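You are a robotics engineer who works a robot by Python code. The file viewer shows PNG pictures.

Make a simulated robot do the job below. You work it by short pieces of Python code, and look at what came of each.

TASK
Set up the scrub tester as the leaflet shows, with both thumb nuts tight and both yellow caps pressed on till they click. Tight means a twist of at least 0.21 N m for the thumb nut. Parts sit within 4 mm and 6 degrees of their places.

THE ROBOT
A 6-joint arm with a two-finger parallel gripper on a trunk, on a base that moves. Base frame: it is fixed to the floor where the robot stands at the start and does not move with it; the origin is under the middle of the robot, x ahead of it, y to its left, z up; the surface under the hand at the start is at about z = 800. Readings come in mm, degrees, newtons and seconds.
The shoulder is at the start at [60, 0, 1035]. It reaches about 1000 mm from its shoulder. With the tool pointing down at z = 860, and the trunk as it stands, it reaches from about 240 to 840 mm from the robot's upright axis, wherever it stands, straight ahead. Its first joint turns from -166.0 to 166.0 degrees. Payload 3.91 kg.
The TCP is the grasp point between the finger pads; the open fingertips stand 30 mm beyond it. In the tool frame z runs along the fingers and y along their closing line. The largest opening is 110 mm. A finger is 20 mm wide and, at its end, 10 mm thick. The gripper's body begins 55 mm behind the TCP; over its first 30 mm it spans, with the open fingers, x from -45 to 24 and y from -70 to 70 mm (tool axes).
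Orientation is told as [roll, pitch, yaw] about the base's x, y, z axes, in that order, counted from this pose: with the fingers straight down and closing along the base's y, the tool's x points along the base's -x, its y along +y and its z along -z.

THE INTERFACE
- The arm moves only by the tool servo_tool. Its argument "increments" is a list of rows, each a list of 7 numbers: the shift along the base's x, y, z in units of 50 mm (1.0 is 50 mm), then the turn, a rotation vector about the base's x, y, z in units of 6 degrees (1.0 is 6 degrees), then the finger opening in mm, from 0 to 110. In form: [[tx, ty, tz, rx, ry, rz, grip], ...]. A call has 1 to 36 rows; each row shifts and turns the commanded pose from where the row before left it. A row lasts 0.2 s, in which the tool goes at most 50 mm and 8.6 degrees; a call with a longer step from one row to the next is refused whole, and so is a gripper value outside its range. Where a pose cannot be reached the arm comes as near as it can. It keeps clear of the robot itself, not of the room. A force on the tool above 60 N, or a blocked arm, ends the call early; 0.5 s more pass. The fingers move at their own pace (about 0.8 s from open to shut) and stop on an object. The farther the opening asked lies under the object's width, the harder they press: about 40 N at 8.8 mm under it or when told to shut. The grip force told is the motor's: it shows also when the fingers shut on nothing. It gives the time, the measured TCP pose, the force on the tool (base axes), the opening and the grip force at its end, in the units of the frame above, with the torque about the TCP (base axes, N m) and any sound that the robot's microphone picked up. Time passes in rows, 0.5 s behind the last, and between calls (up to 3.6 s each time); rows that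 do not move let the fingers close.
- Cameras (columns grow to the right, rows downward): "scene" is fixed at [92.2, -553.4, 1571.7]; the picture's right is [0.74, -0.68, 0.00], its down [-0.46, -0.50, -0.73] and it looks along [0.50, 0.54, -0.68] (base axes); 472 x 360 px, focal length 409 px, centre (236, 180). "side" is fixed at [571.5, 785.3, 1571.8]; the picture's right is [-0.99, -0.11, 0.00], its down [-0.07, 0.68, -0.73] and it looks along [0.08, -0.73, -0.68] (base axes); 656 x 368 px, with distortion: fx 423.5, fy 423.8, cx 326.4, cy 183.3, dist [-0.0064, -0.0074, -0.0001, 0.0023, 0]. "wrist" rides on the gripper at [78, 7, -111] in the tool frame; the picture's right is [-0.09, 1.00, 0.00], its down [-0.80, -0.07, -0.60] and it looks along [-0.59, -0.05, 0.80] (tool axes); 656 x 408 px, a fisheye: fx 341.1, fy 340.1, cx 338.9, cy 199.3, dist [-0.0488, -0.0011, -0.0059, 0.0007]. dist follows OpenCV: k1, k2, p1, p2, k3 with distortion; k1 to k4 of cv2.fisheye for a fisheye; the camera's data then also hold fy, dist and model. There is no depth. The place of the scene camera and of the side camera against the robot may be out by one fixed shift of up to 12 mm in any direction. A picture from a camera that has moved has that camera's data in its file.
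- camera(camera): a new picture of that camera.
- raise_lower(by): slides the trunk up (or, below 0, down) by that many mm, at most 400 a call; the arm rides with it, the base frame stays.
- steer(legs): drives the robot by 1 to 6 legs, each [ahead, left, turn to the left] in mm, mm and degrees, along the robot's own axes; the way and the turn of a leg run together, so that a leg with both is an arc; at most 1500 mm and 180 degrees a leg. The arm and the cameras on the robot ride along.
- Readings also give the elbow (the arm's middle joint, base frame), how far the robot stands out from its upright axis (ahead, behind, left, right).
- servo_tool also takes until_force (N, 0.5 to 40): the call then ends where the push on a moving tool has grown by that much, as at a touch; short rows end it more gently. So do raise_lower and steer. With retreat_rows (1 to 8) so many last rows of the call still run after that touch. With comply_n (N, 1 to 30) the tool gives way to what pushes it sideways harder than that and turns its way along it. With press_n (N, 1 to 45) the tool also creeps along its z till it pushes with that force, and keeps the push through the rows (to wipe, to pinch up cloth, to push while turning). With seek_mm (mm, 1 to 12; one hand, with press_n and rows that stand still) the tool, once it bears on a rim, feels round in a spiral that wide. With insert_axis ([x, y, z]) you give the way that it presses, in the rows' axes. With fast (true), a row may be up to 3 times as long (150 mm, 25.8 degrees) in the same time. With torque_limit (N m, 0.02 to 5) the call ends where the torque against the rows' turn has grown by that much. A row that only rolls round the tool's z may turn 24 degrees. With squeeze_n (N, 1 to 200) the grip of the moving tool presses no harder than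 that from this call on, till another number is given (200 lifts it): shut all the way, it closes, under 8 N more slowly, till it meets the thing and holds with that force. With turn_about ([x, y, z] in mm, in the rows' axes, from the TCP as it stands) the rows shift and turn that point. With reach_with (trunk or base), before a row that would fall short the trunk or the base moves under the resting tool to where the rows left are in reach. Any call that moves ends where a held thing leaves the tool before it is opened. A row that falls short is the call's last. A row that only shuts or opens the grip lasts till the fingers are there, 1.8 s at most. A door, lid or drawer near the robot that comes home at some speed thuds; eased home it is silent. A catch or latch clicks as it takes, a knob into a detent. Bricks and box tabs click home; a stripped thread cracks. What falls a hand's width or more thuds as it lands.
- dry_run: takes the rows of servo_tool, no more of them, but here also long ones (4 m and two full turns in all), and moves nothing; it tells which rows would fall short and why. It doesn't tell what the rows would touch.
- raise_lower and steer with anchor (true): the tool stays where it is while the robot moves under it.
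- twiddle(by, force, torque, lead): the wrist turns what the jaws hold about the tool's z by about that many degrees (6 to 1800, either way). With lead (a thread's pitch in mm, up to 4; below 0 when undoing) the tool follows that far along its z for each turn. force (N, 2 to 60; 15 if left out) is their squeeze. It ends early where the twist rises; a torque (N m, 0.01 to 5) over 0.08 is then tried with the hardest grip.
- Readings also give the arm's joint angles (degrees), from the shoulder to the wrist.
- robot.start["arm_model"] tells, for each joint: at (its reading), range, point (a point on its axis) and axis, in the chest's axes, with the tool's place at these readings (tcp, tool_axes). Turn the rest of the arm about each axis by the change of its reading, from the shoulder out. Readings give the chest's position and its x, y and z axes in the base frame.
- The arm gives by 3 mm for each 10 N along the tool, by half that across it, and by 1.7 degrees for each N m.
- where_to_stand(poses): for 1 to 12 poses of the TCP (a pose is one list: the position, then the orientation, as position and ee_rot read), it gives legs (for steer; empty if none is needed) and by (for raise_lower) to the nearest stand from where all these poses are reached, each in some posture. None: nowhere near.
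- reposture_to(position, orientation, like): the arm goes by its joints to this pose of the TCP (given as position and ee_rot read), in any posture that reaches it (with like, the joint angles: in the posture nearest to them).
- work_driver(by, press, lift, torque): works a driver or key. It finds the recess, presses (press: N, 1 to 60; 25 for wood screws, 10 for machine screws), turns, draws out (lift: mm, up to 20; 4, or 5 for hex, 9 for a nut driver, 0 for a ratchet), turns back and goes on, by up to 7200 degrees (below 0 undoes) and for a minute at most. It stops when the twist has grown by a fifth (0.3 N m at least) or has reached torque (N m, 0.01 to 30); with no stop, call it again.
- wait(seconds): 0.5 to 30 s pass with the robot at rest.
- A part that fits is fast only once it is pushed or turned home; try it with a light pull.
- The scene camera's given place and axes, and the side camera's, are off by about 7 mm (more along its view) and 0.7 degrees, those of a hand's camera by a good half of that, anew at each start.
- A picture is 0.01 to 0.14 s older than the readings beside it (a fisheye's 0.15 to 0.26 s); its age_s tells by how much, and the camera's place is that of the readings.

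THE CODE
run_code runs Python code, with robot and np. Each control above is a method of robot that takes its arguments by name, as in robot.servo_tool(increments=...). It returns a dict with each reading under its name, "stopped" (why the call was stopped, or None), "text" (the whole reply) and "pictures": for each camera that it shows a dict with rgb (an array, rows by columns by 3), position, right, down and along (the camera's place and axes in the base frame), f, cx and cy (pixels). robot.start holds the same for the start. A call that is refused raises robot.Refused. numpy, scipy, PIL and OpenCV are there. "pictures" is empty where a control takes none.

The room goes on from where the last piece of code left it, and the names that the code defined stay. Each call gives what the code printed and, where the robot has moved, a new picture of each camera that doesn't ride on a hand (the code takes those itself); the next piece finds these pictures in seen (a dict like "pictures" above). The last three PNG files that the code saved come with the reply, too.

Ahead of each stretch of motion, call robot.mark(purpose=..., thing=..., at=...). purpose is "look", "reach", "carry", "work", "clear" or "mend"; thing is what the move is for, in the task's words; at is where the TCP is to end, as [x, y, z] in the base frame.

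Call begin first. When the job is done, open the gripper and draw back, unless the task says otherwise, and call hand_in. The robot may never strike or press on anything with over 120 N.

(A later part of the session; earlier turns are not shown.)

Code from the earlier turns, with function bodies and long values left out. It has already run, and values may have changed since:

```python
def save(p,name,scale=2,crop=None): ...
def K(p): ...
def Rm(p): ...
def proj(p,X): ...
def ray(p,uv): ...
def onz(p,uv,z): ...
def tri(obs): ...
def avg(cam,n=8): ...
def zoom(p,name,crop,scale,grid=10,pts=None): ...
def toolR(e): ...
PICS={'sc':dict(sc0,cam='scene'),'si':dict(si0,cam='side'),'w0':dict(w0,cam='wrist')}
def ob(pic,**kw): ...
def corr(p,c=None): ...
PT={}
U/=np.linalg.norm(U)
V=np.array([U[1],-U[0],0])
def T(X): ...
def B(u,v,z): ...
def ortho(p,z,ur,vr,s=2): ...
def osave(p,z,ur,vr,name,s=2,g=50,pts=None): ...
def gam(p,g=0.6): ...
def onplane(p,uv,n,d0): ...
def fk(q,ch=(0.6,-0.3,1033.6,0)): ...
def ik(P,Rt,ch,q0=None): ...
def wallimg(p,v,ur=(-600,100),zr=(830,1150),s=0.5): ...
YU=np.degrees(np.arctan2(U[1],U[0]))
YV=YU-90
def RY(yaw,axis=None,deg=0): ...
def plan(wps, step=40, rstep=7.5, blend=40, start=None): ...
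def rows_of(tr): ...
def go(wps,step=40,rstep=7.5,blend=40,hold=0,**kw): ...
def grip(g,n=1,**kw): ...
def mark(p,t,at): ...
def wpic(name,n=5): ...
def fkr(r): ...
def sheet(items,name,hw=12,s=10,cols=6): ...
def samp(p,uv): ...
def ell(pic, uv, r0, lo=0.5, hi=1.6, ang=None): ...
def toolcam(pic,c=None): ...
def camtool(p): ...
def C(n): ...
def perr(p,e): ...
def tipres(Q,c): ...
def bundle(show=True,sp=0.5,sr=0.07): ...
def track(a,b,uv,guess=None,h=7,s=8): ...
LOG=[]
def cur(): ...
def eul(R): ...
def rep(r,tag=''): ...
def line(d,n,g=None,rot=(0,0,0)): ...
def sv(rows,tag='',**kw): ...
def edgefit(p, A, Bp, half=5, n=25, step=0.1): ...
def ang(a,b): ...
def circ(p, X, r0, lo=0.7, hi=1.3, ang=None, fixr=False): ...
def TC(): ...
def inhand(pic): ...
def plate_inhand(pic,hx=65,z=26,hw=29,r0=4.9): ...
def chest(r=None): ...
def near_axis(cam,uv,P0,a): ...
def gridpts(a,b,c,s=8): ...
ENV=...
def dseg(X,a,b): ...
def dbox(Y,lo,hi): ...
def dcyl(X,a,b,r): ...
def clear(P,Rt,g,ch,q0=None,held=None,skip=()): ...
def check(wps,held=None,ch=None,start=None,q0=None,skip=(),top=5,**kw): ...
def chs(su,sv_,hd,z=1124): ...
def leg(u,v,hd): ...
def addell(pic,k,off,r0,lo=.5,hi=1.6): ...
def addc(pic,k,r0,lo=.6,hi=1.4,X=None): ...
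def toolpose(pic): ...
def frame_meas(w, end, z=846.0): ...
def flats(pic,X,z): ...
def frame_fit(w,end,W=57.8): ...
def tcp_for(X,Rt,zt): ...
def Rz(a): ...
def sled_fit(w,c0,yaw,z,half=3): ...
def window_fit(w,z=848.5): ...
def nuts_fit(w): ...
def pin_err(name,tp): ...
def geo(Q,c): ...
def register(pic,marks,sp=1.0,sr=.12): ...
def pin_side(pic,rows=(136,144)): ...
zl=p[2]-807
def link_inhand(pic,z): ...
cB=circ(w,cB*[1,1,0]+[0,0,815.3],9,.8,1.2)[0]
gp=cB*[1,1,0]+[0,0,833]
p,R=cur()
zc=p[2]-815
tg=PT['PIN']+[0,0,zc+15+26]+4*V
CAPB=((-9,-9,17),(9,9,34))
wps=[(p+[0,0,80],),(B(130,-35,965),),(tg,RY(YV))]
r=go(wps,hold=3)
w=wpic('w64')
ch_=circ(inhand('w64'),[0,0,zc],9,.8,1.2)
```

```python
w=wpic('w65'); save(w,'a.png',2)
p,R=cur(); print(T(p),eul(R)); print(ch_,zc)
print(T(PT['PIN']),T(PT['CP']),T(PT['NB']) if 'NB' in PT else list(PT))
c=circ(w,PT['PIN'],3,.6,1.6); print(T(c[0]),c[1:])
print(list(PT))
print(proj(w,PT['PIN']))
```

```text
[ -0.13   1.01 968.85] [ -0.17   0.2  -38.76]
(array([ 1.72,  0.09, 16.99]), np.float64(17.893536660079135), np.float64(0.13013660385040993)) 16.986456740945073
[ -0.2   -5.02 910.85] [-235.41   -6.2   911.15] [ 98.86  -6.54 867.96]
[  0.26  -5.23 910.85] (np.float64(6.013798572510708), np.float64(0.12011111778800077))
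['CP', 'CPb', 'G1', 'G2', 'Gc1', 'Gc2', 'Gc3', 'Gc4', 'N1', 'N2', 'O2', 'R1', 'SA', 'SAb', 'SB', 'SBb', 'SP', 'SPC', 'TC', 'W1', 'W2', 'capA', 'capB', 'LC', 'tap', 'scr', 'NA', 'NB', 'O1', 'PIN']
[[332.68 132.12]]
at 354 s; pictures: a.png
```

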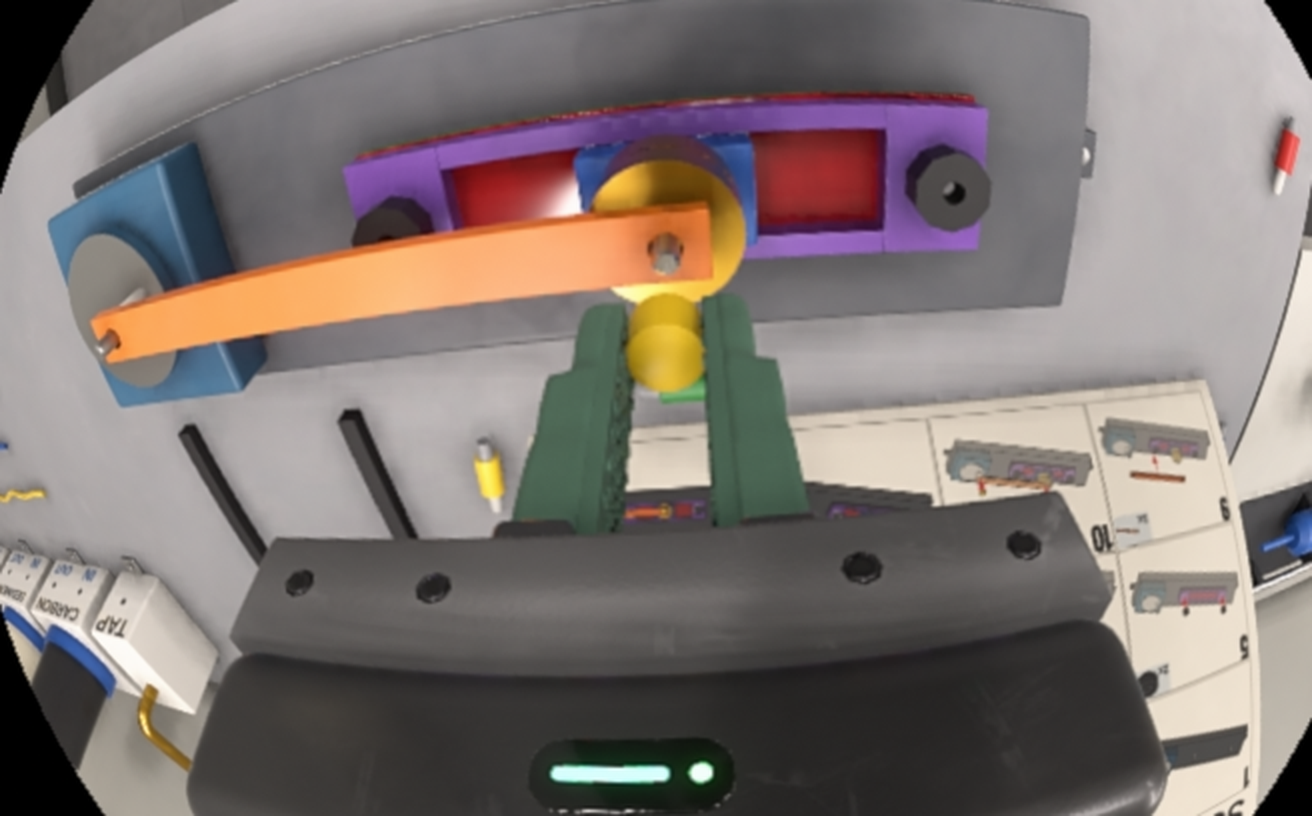

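```python
def fid(w):
    e1=edgefit(w,B(-60,-16.5,897.5),B(8,-16.5,897.5),3)
    e2=edgefit(w,B(12,-14,897.5),B(12,-6,897.5),3)
    nb=circ(w,PT['NB'],4,.5,1.5)
    wt=circ(w,B(0,-5,890),24,.85,1.15,ang=np.arange(YU+185,YU+360,5) if False else None)
    print('edge',T(e1[0]),T(e1[1]),round(e1[2],2),'end',T(e2[0]),T(e2[1]),round(e2[2],2),'NB',T(nb[0]),np.round(nb[1:],2),'wt',T(wt[0]),np.round(wt[1:],2))
fid(w)
p,R=cur()
capb=p+R@np.array([1.72,.09,31.8]); pin=c[0]
d=pin-capb+np.array([0,0,3.0]); print(T(capb),T(pin),d)
mark('carry','yellow cap',p+d-np.array([0,0,14]))
r=sv(line(d*np.array([1,1,.6]),2)+line(d*np.array([0,0,.4]),2)+line([0,0,0],2))
w=wpic('w66'); save(w,'a.png',2); fid(w)
p,R=cur(); print(T(p+R@np.array([1.72,.09,31.8])))
```

```text
edge [-60.   -15.43 897.5 ] [  8.   -16.65 897.5 ] 1.04 end [ 12.77 -14.   897.5 ] [ 12.31  -6.   897.5 ] 0.03 NB [ 98.28  -6.81 867.96] [7.94 0.12] wt [ -1.    -4.98 890.  ] [48.62  0.13]
[ -0.13  -0.82 937.06] [  0.26  -5.23 910.85] [ -3.22   3.05 -23.21]
 t 355.1 Tread [  2.41  -4.2  943.9 ] Tcam [  1.14  -4.57 945.73] rot [0.0, 0.2, -38.8] [ -0.02   0.27 -38.81] F [-0.4, 0.1, -0.3] M [-0.01, -0.02, -0.01] gap 16.5 40.2 ['mean force: [0.03, -0.22, -0.17]']
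edge [-60.   -18.15 897.5 ] [  8.   -17.69 897.5 ] 1.46 end [ 12.27 -14.   897.5 ] [ 12.52  -6.   897.5 ] 0.04 NB [ 98.38  -7.33 867.96] [8.03 0.1 ] wt [ -1.17  -5.51 890.  ] [48.57  0.42]
[  1.23  -6.44 913.94]
at 355 s; pictures: scene, side, a.png
```

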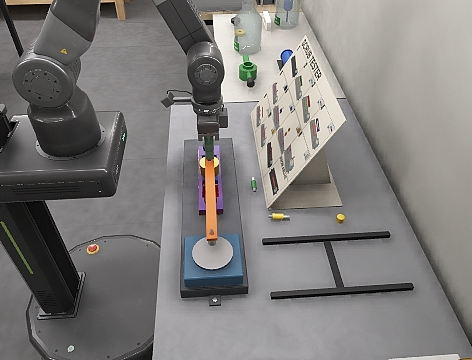

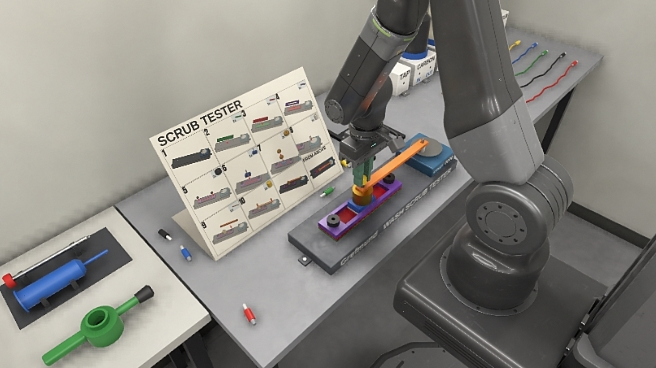

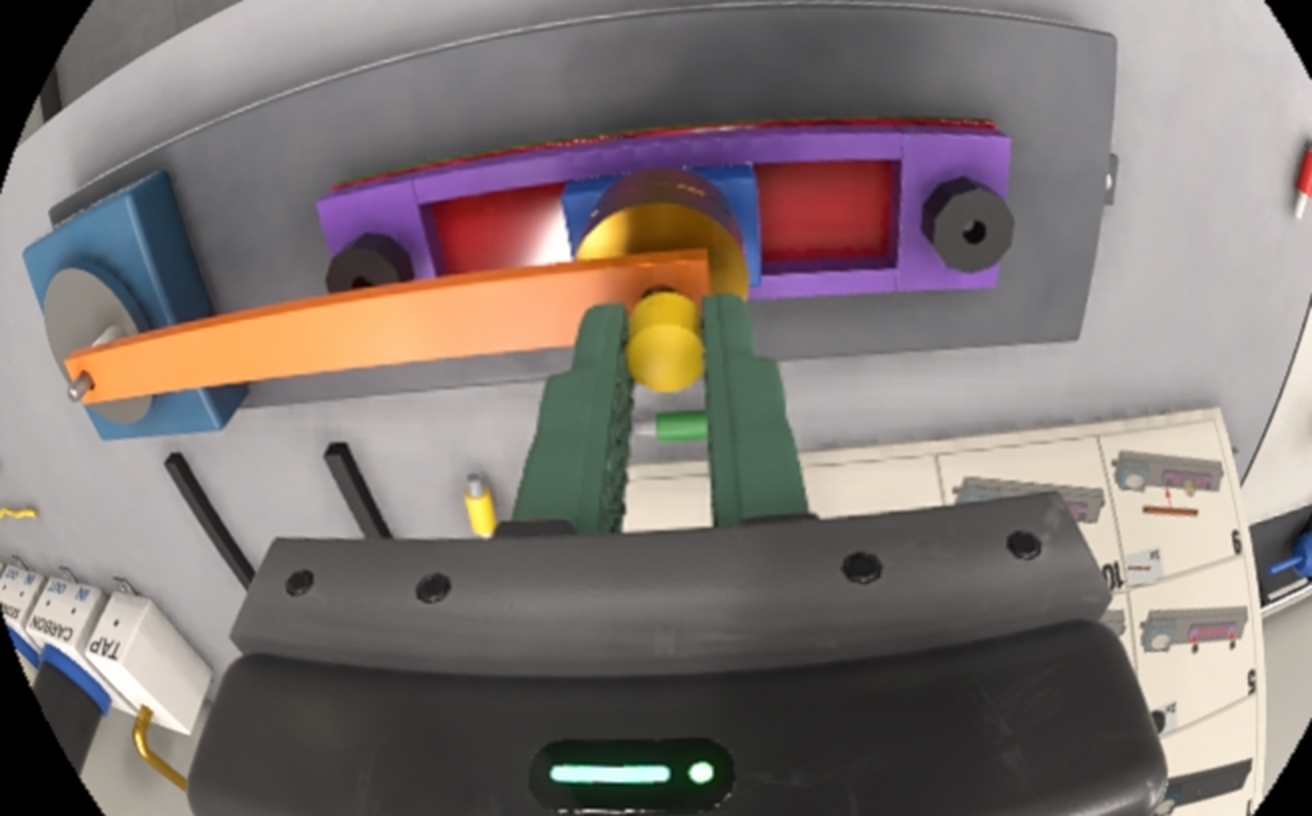

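```python
mark('work','yellow cap',B(0.3,-4,930))
rows=line(-0.65*U+0.45*V+np.array([0,0,-1.5]),2)+line([0,0,-14.5],10)
r=sv(rows,until_force=8)
print(r['text'])
w=wpic('w67'); save(w,'a.png',2); fid(w)
p,R=cur(); print(T(p+R@np.array([1.72,.09,31.8])))
```

```text
t 358.1 Tread [ -0.07  -2.99 932.3 ] Tcam [  0.47  -3.51 933.29] rot [0.0, 0.1, -38.8] [ -0.02   0.16 -38.77] F [1.3, -0.4, -2.8] M [-0.05, -0.03, 0.0] gap 16.5 40.1 ['heard: snap', "stopped in row 12: the force on the tool changed by as much as was asked; the commanded pose now lies on the row's line, as far along as the tool got"]
time_s: 358.1
position: [570.6, 60.8, 932.3]
ee_rot: [0.0, 0.1, -38.8]
contact_force: [1.3, -0.4, -2.8]
ft_torque: [-0.05, -0.03, 0.0]
finger_gap: 16.5
finger_force: 40.1
joint angles: [-2.0, 39.3, 0.0, 116.7, 0.0, 24.0, 2.4]
elbow: [529.0, 173.6, 1487.2]
joints allow a turn about the tool's z of: [170.0, -170.0]
trunk travel left (down, up): [-537.0, 3.0]
robot x, y, heading: [288.3, 350.7, -38.3]
stands out: [443.0, 280.0, 280.0, 280.0]
chest position: [293.1, 350.4, 1121.9]
chest axes: [[0.7835, -0.6214, -0.0011], [0.6214, 0.7835, 0.0001], [0.0008, -0.0007, 1.0]]
heard: snap
stopped in row 12: the force on the tool changed by as much as was asked; the commanded pose now lies on the row's line, as far along as the tool got
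edge [-60.   -16.22 897.5 ] [  8.   -16.57 897.5 ] 1.77 end [ 13.1 -14.  897.5] [  8.52  -6.   897.5 ] 0.79 NB [ 98.48  -6.38 867.96] [8.03 0.06] wt [ -0.26  -3.93 890.  ] [48.78  0.93]
[  0.56  -5.31 901.49]
at 358 s; pictures: scene, side, a.png
```

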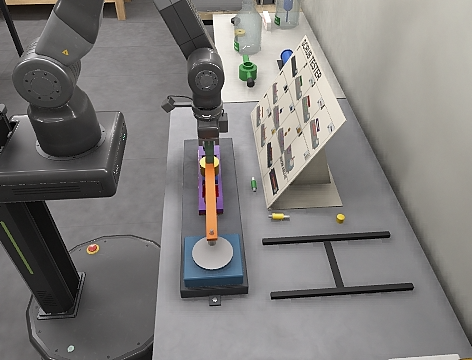

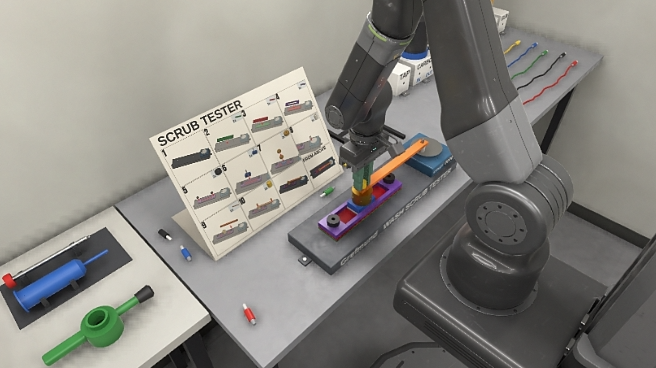

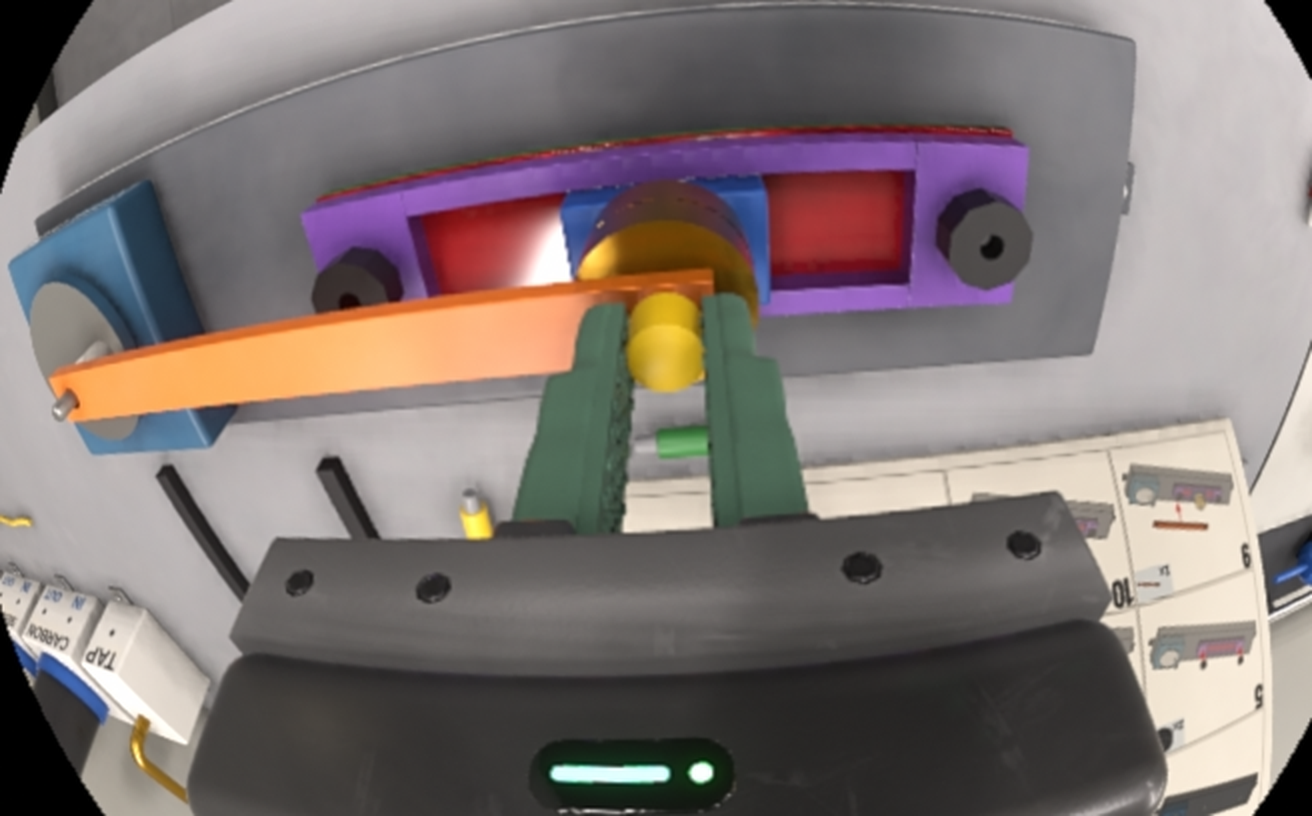

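```python
r=rep(robot.wait(seconds=0.6))
s=avg('side',5); zoom(s,'a.png',(335,150,405,215),12,grid=0)
zoom(w,'b.png',(290,110,380,210),9,grid=0)
```

```text
t 358.7 Tread [ -0.07  -2.99 932.3 ] Tcam [  0.47  -3.54 933.26] rot [0.0, 0.1, -38.8] [ -0.01   0.18 -38.77] F [1.5, -0.8, -2.5] M [-0.01, -0.08, -0.04] gap 16.5 40.4 ['mean force: [0.06, -1.11, -2.04]']
at 359 s; pictures: scene, side, a.png, b.png
```

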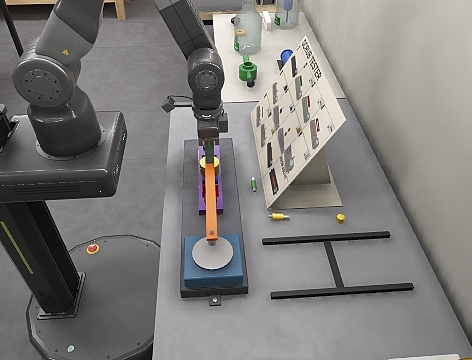

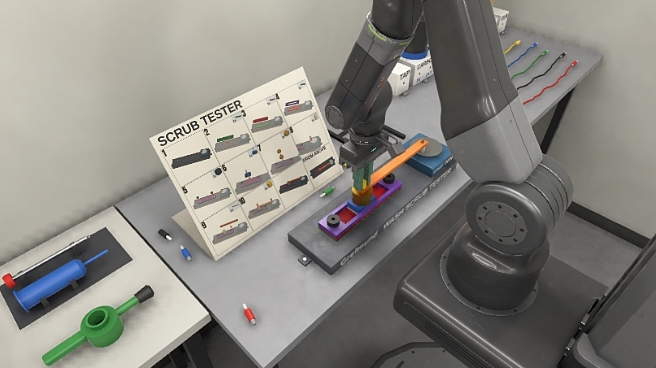

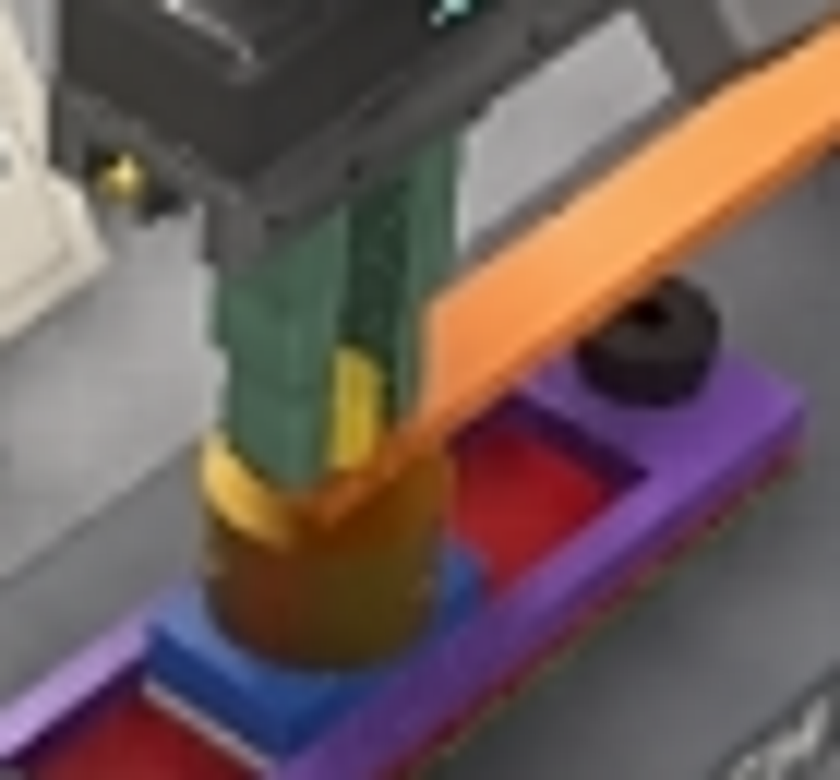

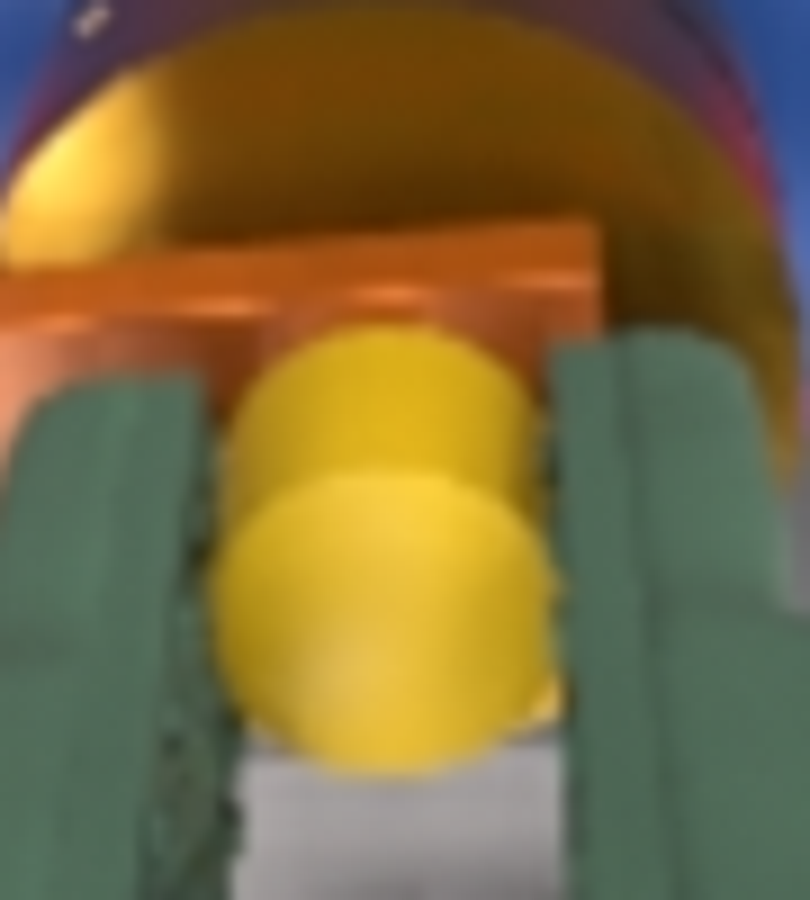

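```python
p,R=cur()
XA=PT['capA'].copy(); print(T(XA))
for th in (15,20,24,28):
    Rt=RY(YU-180,V,th)
    P=tcp_for(XA-np.array([0,0,7]),Rt,24)
    print(th,'z',T(B(0,0,0)+Rt[:,2]),'x',T(B(0,0,0)+Rt[:,0]),T(P))
    wps=[(p+[0,0,45],None,40),(B(-170,130,985),Rt,40),(P-Rt[:,2]*110,Rt,40),(P,Rt,40)]
    check(wps,top=6)
print(eul(R),eul(Rt))
```

```text
[-136.59  305.06  814.74]
15 z [ 0.26  0.   -0.97] x [0.97 0.   0.26] [-142.8   305.06  830.93]
n 44 ikerr 0.0 q end [16. 78.  0. 42. 16. 66. 67.] qmin [-2. 33.  0. 42.  0. 25.  2.] qmax [ 23.  78.   0. 116.  16.  73.  67.]
   [(('sledpin', 'fing'), (-5, 0)), (('leaf', 'fore'), (-4, 43)), (('link', 'fing'), (4, 0)), (('leaf', 'cam'), (5, 36)), (('leaf', 'j5'), (24, 42)), (('prop', 'cam'), (61, 43))]
20 z [ 0.34 -0.   -0.94] x [0.94 0.   0.34] [-144.8   305.06  830.3 ]
n 44 ikerr 0.0 q end [18. 79.  0. 39. 20. 70. 64.] qmin [-2. 33.  0. 38.  0. 25.  2.] qmax [ 25.  79.   0. 116.  20.  78.  65.]
   [(('sledpin', 'fing'), (-5, 0)), (('link', 'fing'), (4, 0)), (('leaf', 'fore'), (14, 43)), (('leaf', 'cam'), (24, 37)), (('leaf', 'j5'), (38, 43)), (('leaf', 'fing'), (64, 30))]
24 z [ 0.41 -0.   -0.91] x [ 0.91 -0.    0.41] [-146.35  305.06  829.67]
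n 45 ikerr 0.0 q end [19. 80.  0. 36. 24. 73. 62.] qmin [-2. 33.  0. 35.  0. 25.  2.] qmax [ 26.  80.   0. 116.  24.  81.  63.]
   [(('sledpin', 'fing'), (-5, 0)), (('link', 'fing'), (4, 0)), (('leaf', 'fore'), (28, 44)), (('leaf', 'cam'), (38, 40)), (('leaf', 'j5'), (52, 44)), (('leaf', 'fing'), (65, 31))]
28 z [ 0.47 -0.   -0.88] x [ 0.88 -0.    0.47] [-147.86  305.06  828.93]
n 45 ikerr 0.0 q end [20. 82.  0. 34. 27. 77. 61.] qmin [-2. 33.  0. 31.  0. 25.  2.] qmax [ 28.  82.   0. 116.  27.  85.  62.]
   [(('sledpin', 'fing'), (-5, 0)), (('link', 'fing'), (4, 0)), (('leaf', 'fore'), (41, 44)), (('leaf', 'cam'), (48, 41)), (('leaf', 'fing'), (66, 31)), (('leaf', 'j5'), (67, 44))]
[ -0.01   0.18 -38.77] [   0.    28.  -128.4]
at 359 s; pictures: none, as the robot has not moved
```

```python
TH=27
RtA=RY(YU-180,V,TH)
P=tcp_for(XA-np.array([0,0,7]),RtA,24)
p,R=cur()
mark('clear','yellow cap',p+[0,0,50])
grip(32)
p,R=cur()
wps=[(p+[0,0,55],None,34),(B(-175,130,985),RtA,40),(P-RtA[:,2]*115,RtA,40),(P-RtA[:,2]*45,RtA,40)]
check(wps,top=8,blend=30)
mark('reach','yellow cap',P)
r=go(wps,blend=30,hold=3)
w=wpic('w68'); save(w,'a.png',2)
```

```text
grip t 359.4 Tread [  0.05  -3.47 931.3 ] Tcam [ -0.1   -4.48 934.4 ] rot [0.0, 0.2, -38.8] [  0.09   0.14 -38.85] F [0.6, 0.2, -0.1] M [-0.02, 0.0, 0.01] gap 32.3 0.0 ['mean force: [0.2, -0.22, -0.87]']
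n 43 ikerr 0.0 q end [21. 78.  0. 33. 25. 80. 62.] qmin [-2. 31.  0. 31.  0. 25.  2.] qmax [ 28.  78.   0. 116.  25.  85.  62.]
   [(('sledpin', 'fing'), (-4, 0)), (('link', 'fing'), (5, 0)), (('leaf', 'cam'), (46, 42)), (('nutB', 'fing'), (65, 0)), (('leaf', 'fore'), (65, 42)), (('nutA', 'fing'), (68, 0)), (('leaf', 'fing'), (70, 31)), (('sledpin', 'body'), (81, 0))]
 t 365.1 Tread [-167.09  303.71  866.4 ] Tcam [-167.69  304.03  869.32] rot [0.0, 27.0, -128.2] [   0.07   27.12 -128.21] F [-1.0, 0.3, -0.6] M [-0.01, 0.01, 0.03] gap 38.4 0.0 ['mean force: [0.16, 0.11, -0.12]']
at 365 s; pictures: scene, side, a.png
```

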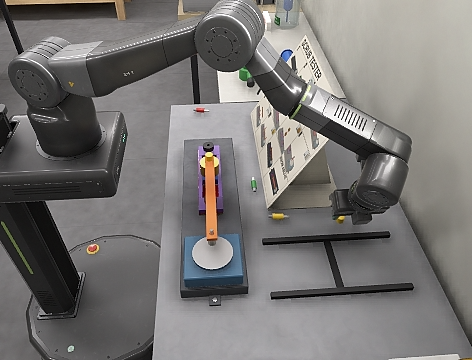

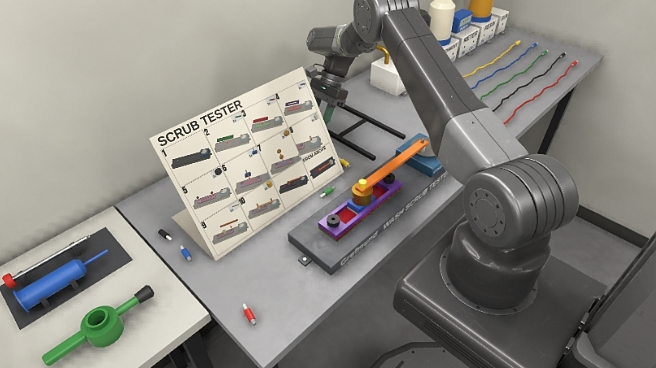

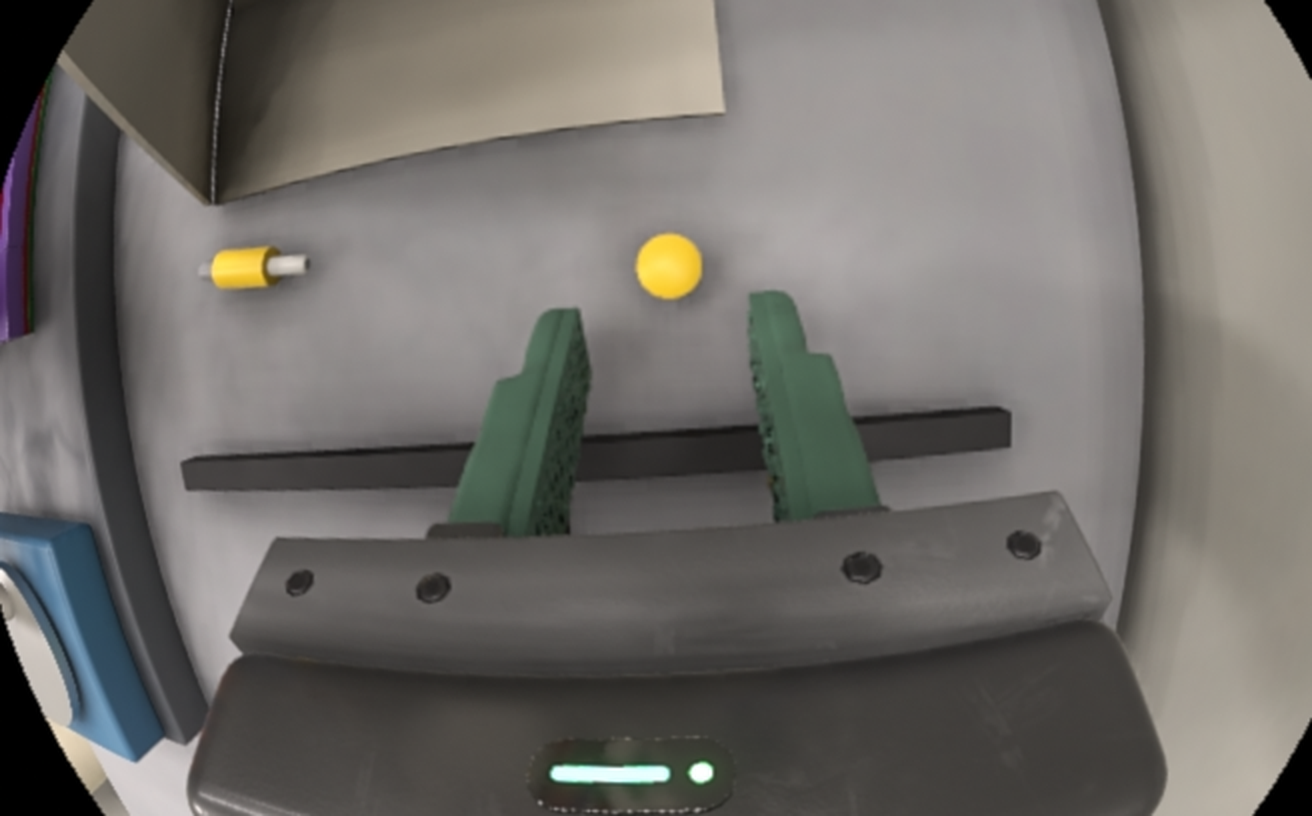

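```python
c=circ(w,PT['capA'],9,.6,1.4); print(T(c[0]),c[1:])
p,R=cur(); print('tool',(c[0]-p)@R)
tc=T(c[0]); Pg=B(tc[0]-9.5,tc[1],835.0); print(T(Pg),(c[0]-Pg)@RtA)
zoom(w,'a.png',(300,100,370,170),10,grid=0,pts=[c[0]+9*np.array([np.cos(a),np.sin(a),0]) for a in np.arange(0,6.28,.5)])
s=avg('side',5); zoom(s,'b.png',(335,125,445,215),9,grid=0)
print([(round(t),(np.array(T(b))-np.array(T(a))).round(1)) for t,a,b in LOG[-14:]])
```

```text
[-136.13  304.56  814.74] (np.float64(18.270843085723403), np.float64(0.056687212042534796))
tool [ 3.21  0.57 62.96]
[-145.63  304.56  835.  ] [-0.73  0.   22.36]
[(334, array([-0.1,  0.4,  1.8])), (338, array([-0.7, -0.8,  1.7])), (342, array([1.7, 0. , 1.3])), (342, array([ 1.8, -0. ,  1.3])), (343, array([1.7, 0. , 1.4])), (348, array([ 0.9, -0.2,  2.2])), (349, array([0.4, 0.2, 0.1])), (350, array([ 0.4, -1.1,  0.9])), (354, array([ 0.2, -1. ,  1.9])), (355, array([-1.3, -0.4,  1.8])), (358, array([ 0.5, -0.5,  1. ])), (359, array([ 0.5, -0.6,  1. ])), (359, array([-0.2, -1. ,  3.1])), (365, array([-0.6,  0.3,  2.9]))]
at 365 s; pictures: a.png, b.png
```

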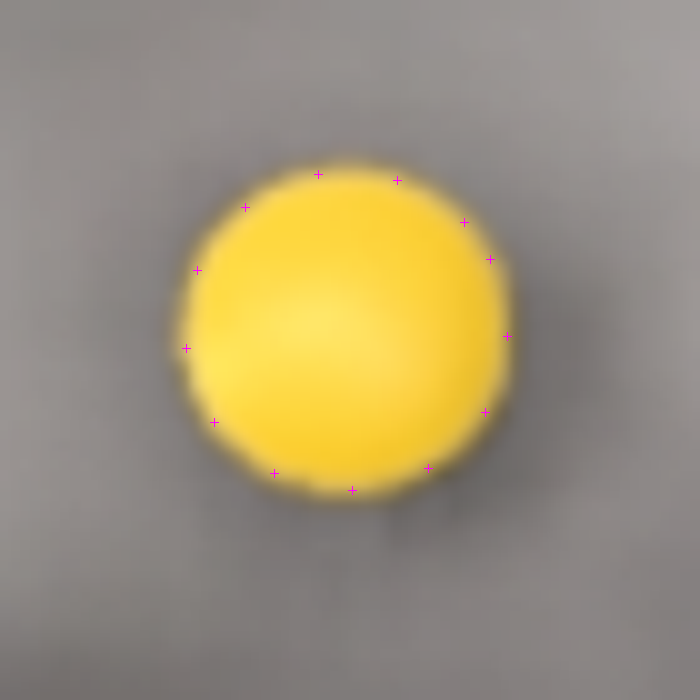

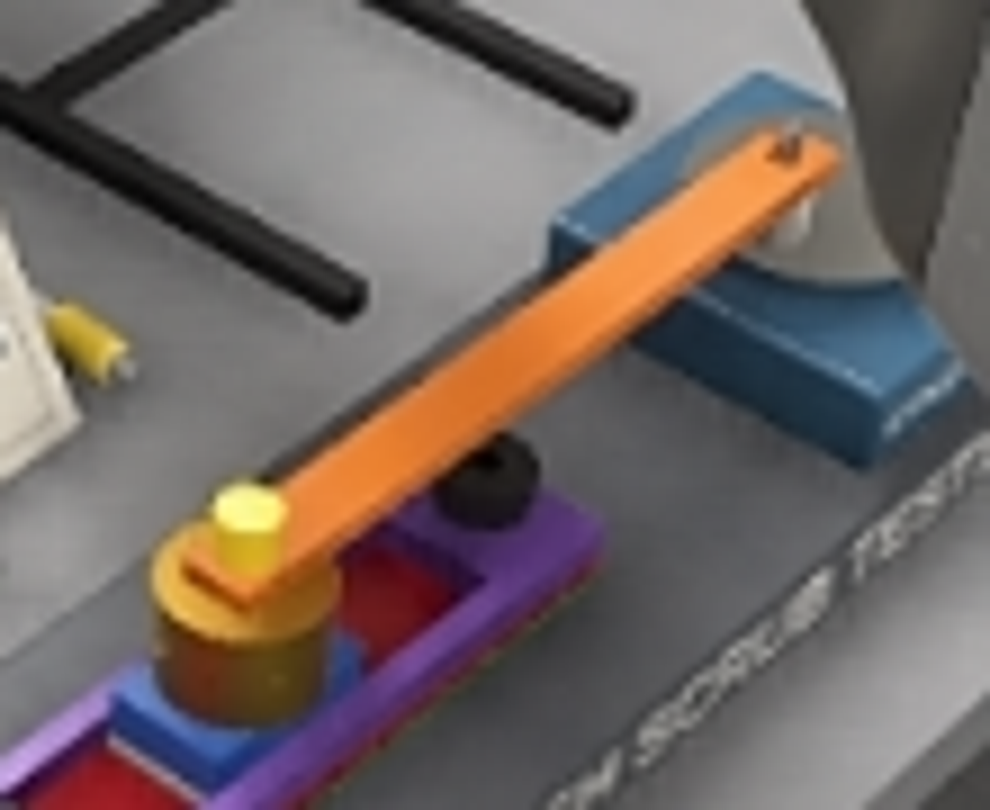

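```python
Pg=B(tc[0]-9.5,tc[1],835.6)
r=go([(Pg,RtA,30)],step=14,hold=2,until_force=6)
w=wpic('w69'); save(w,'a.png',2)
c=circ(w,PT['capA'],9,.6,1.4); print(T(c[0]),c[1:])
p,R=cur(); print('tool',(c[0]-p)@R)
s=avg('scene',5); zoom(s,'b.png',(315,180,385,240),14,grid=0)
```

```text
t 367.3 Tread [-144.9   305.78  833.7 ] Tcam [-145.01  304.93  834.33] rot [-0.2, 27.2, -128.2] [  -0.17   27.18 -128.31] F [-0.3, 0.4, -0.4] M [-0.02, -0.01, 0.0] gap 31.4 0.1 ['mean force: [0.66, 0.0, -0.24]']
[-137.    304.29  814.74] (np.float64(18.19346234915573), np.float64(0.056980987052757115))
tool [-1.82 -0.56 21.08]
at 367 s; pictures: scene, side, a.png, b.png
```

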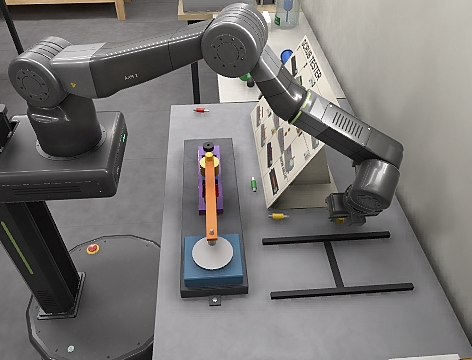

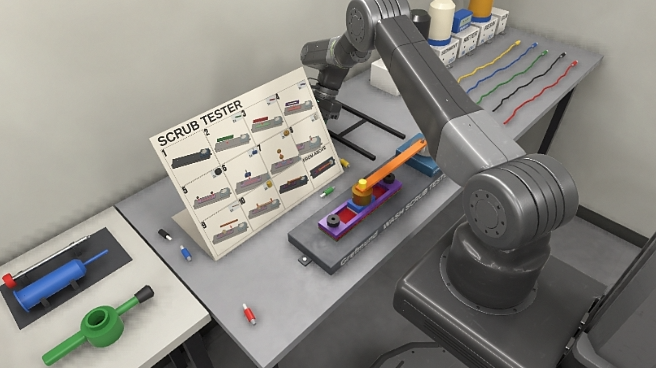

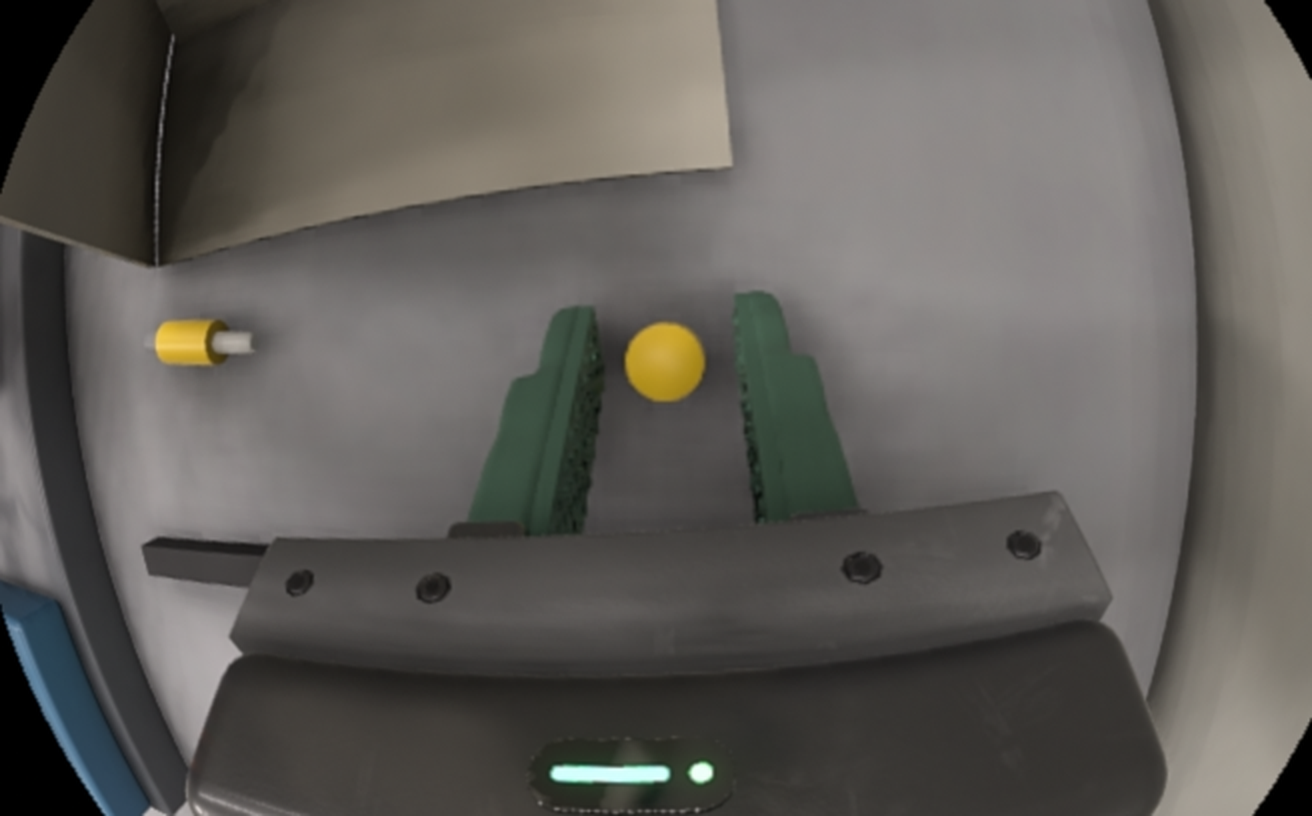

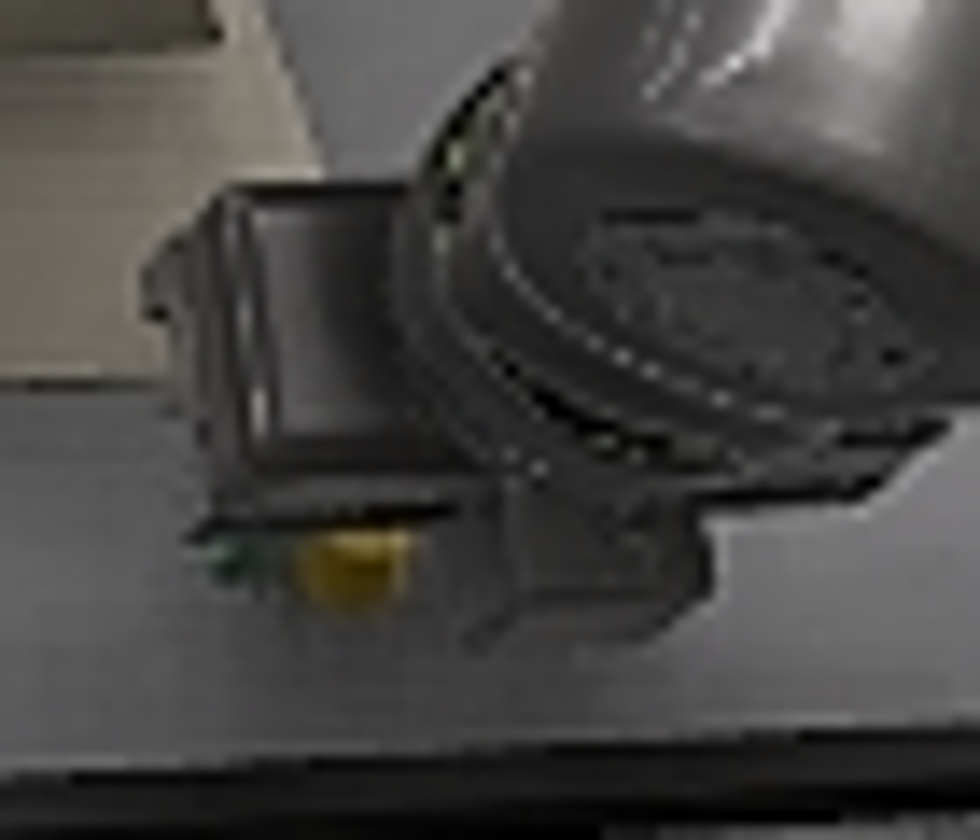

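```python
r=grip(0,2)
r=rep(robot.wait(seconds=0.5))
w=wpic('w70'); save(w,'a.png',2)
c=circ(w,PT['capA'],9,.6,1.4); print(T(c[0]),c[1:])
p,R=cur(); capT=(c[0]-p)@R; capAx=np.array([0,0,-1.])@R; RgA=R.copy(); print('tool',capT,capAx)
zoom(w,'b.png',(290,135,380,225),9,grid=0)
capBot=capT+14.7*capAx
Ph=PT['CP']+np.array([0,0,22])-22*U-RgA@capBot
print(T(Ph))
wps=[(p+[0,0,25]-6*U,None,None),(p-RgA[:,2]*125-25*V,None,None),(Ph+[0,0,15]+80*V,None,None),(Ph,None,None)]
check(wps,held=((-18,-9,15),(8,9,40)),top=10)
```

```text
grip t 368.3 Tread [-144.42  305.9   833.8 ] Tcam [-144.04  306.34  834.96] rot [-0.2, 26.8, -128.3] [  -0.28   26.82 -128.39] F [-0.4, -0.4, -0.3] M [0.01, 0.01, 0.04] gap 16.5 40.2 ['mean force: [-0.03, -0.02, 0.04]']
 t 368.9 Tread [-144.48  305.82  833.7 ] Tcam [-144.02  306.33  834.96] rot [-0.2, 26.8, -128.3] [  -0.28   26.83 -128.39] F [-0.4, 0.5, 0.1] M [0.0, -0.01, 0.0] gap 16.5 40.5 ['mean force: [-0.43, -0.17, 0.03]']
[-136.72  306.22  814.74] (np.float64(18.144763973213507), np.float64(0.11617687832461066))
tool [-2.61  0.   21.33] [-0.45  0.    0.89]
[-264.71   -6.09  968.06]
n 25 ikerr 0.0 q end [44. 50.  0. 80. 20. 71. 36.] qmin [19. 50.  0. 35. 20. 71. 36.] qmax [44. 80.  0. 80. 26. 83. 62.]
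   [(('crank', 'held'), (23, 24)), (('link', 'held'), (29, 24)), (('crank', 'fing'), (33, 24)), (('leaf', 'fore'), (35, 0)), (('leaf', 'cam'), (35, 4)), (('link', 'fing'), (40, 24)), (('leaf', 'j5'), (60, 0)), (('motor', 'held'), (60, 24)), (('leaf', 'body'), (73, 2)), (('motor', 'fing'), (73, 24))]
at 369 s; pictures: scene, side, a.png, b.png
```

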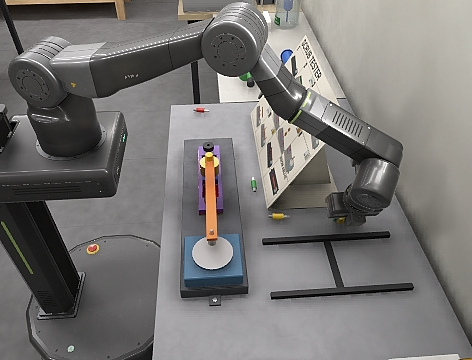

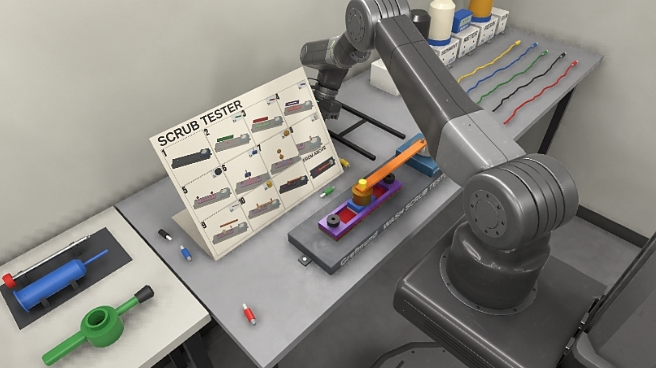

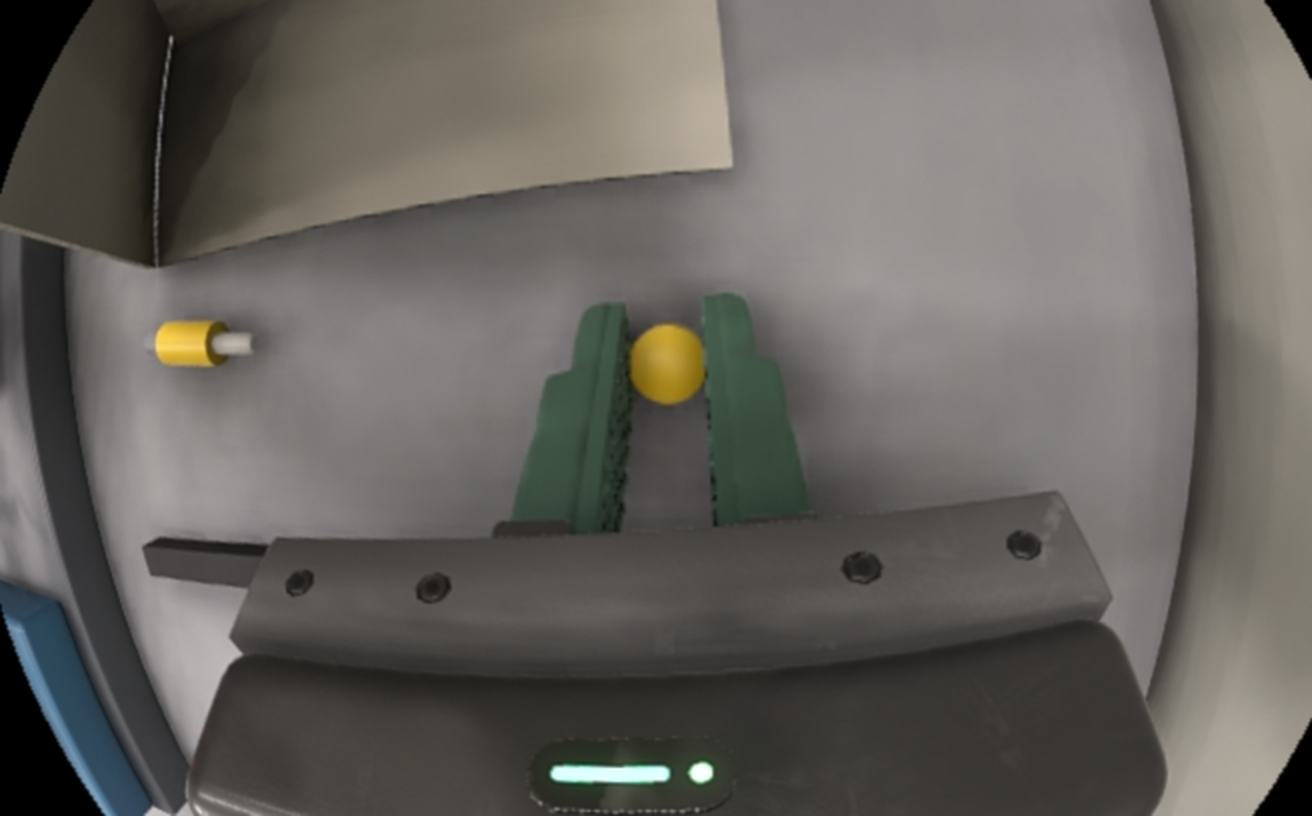

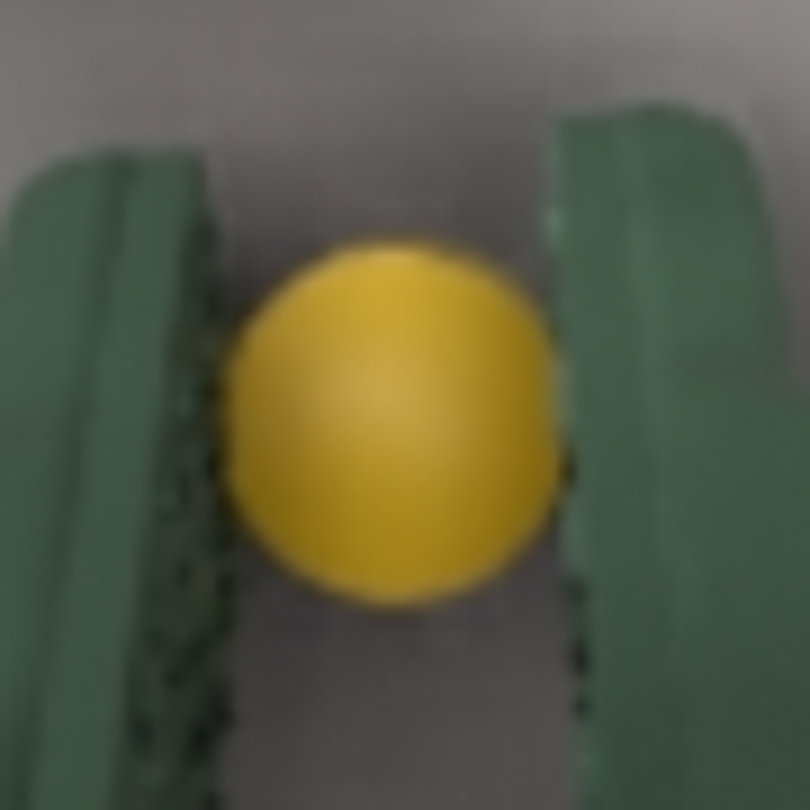

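```python
Ph=PT['CP']+np.array([0,0,20])-15*U-RgA@capBot
wps=[(p+[0,0,25]-8*U,None,None),(p-RgA[:,2]*125-25*V-8*U,None,None),(Ph+[0,0,15]+80*V,None,None),(Ph,None,None)]
mark('carry','yellow cap',PT['CP']-np.array([0,0,11])-RgA@capBot)
r=go(wps,hold=3)
w=wpic('w71'); save(w,'a.png',2)
p,R=cur()
cc=circ(w,p+R@capT,9,.7,1.3); print('cap',T(cc[0]),cc[1:],(cc[0]-p)@R)
c=circ(w,PT['CP'],3,.6,1.7); print('pin',T(c[0]),c[1:])
zoom(w,'b.png',(290,105,380,215),8,grid=0,pts=[c[0],cc[0]])
```

```text
t 372.1 Tread [-257.36   -7.05  965.  ] Tcam [-257.22   -5.49  966.71] rot [-0.1, 26.8, -128.4] [   0.01   26.86 -128.24] F [0.6, 0.2, 0.1] M [-0.01, 0.01, 0.0] gap 16.5 39.5 ['mean force: [-0.13, -0.11, -0.35]']
cap [-249.7    -5.52  946.5 ] (np.float64(18.139692780947072), np.float64(0.2061093137757677)) [-2.42 -0.02 21.43]
pin [-234.78   -6.5   911.15] (np.float64(5.949658990467469), np.float64(0.10387308035304788))
at 372 s; pictures: scene, side, a.png, b.png
```

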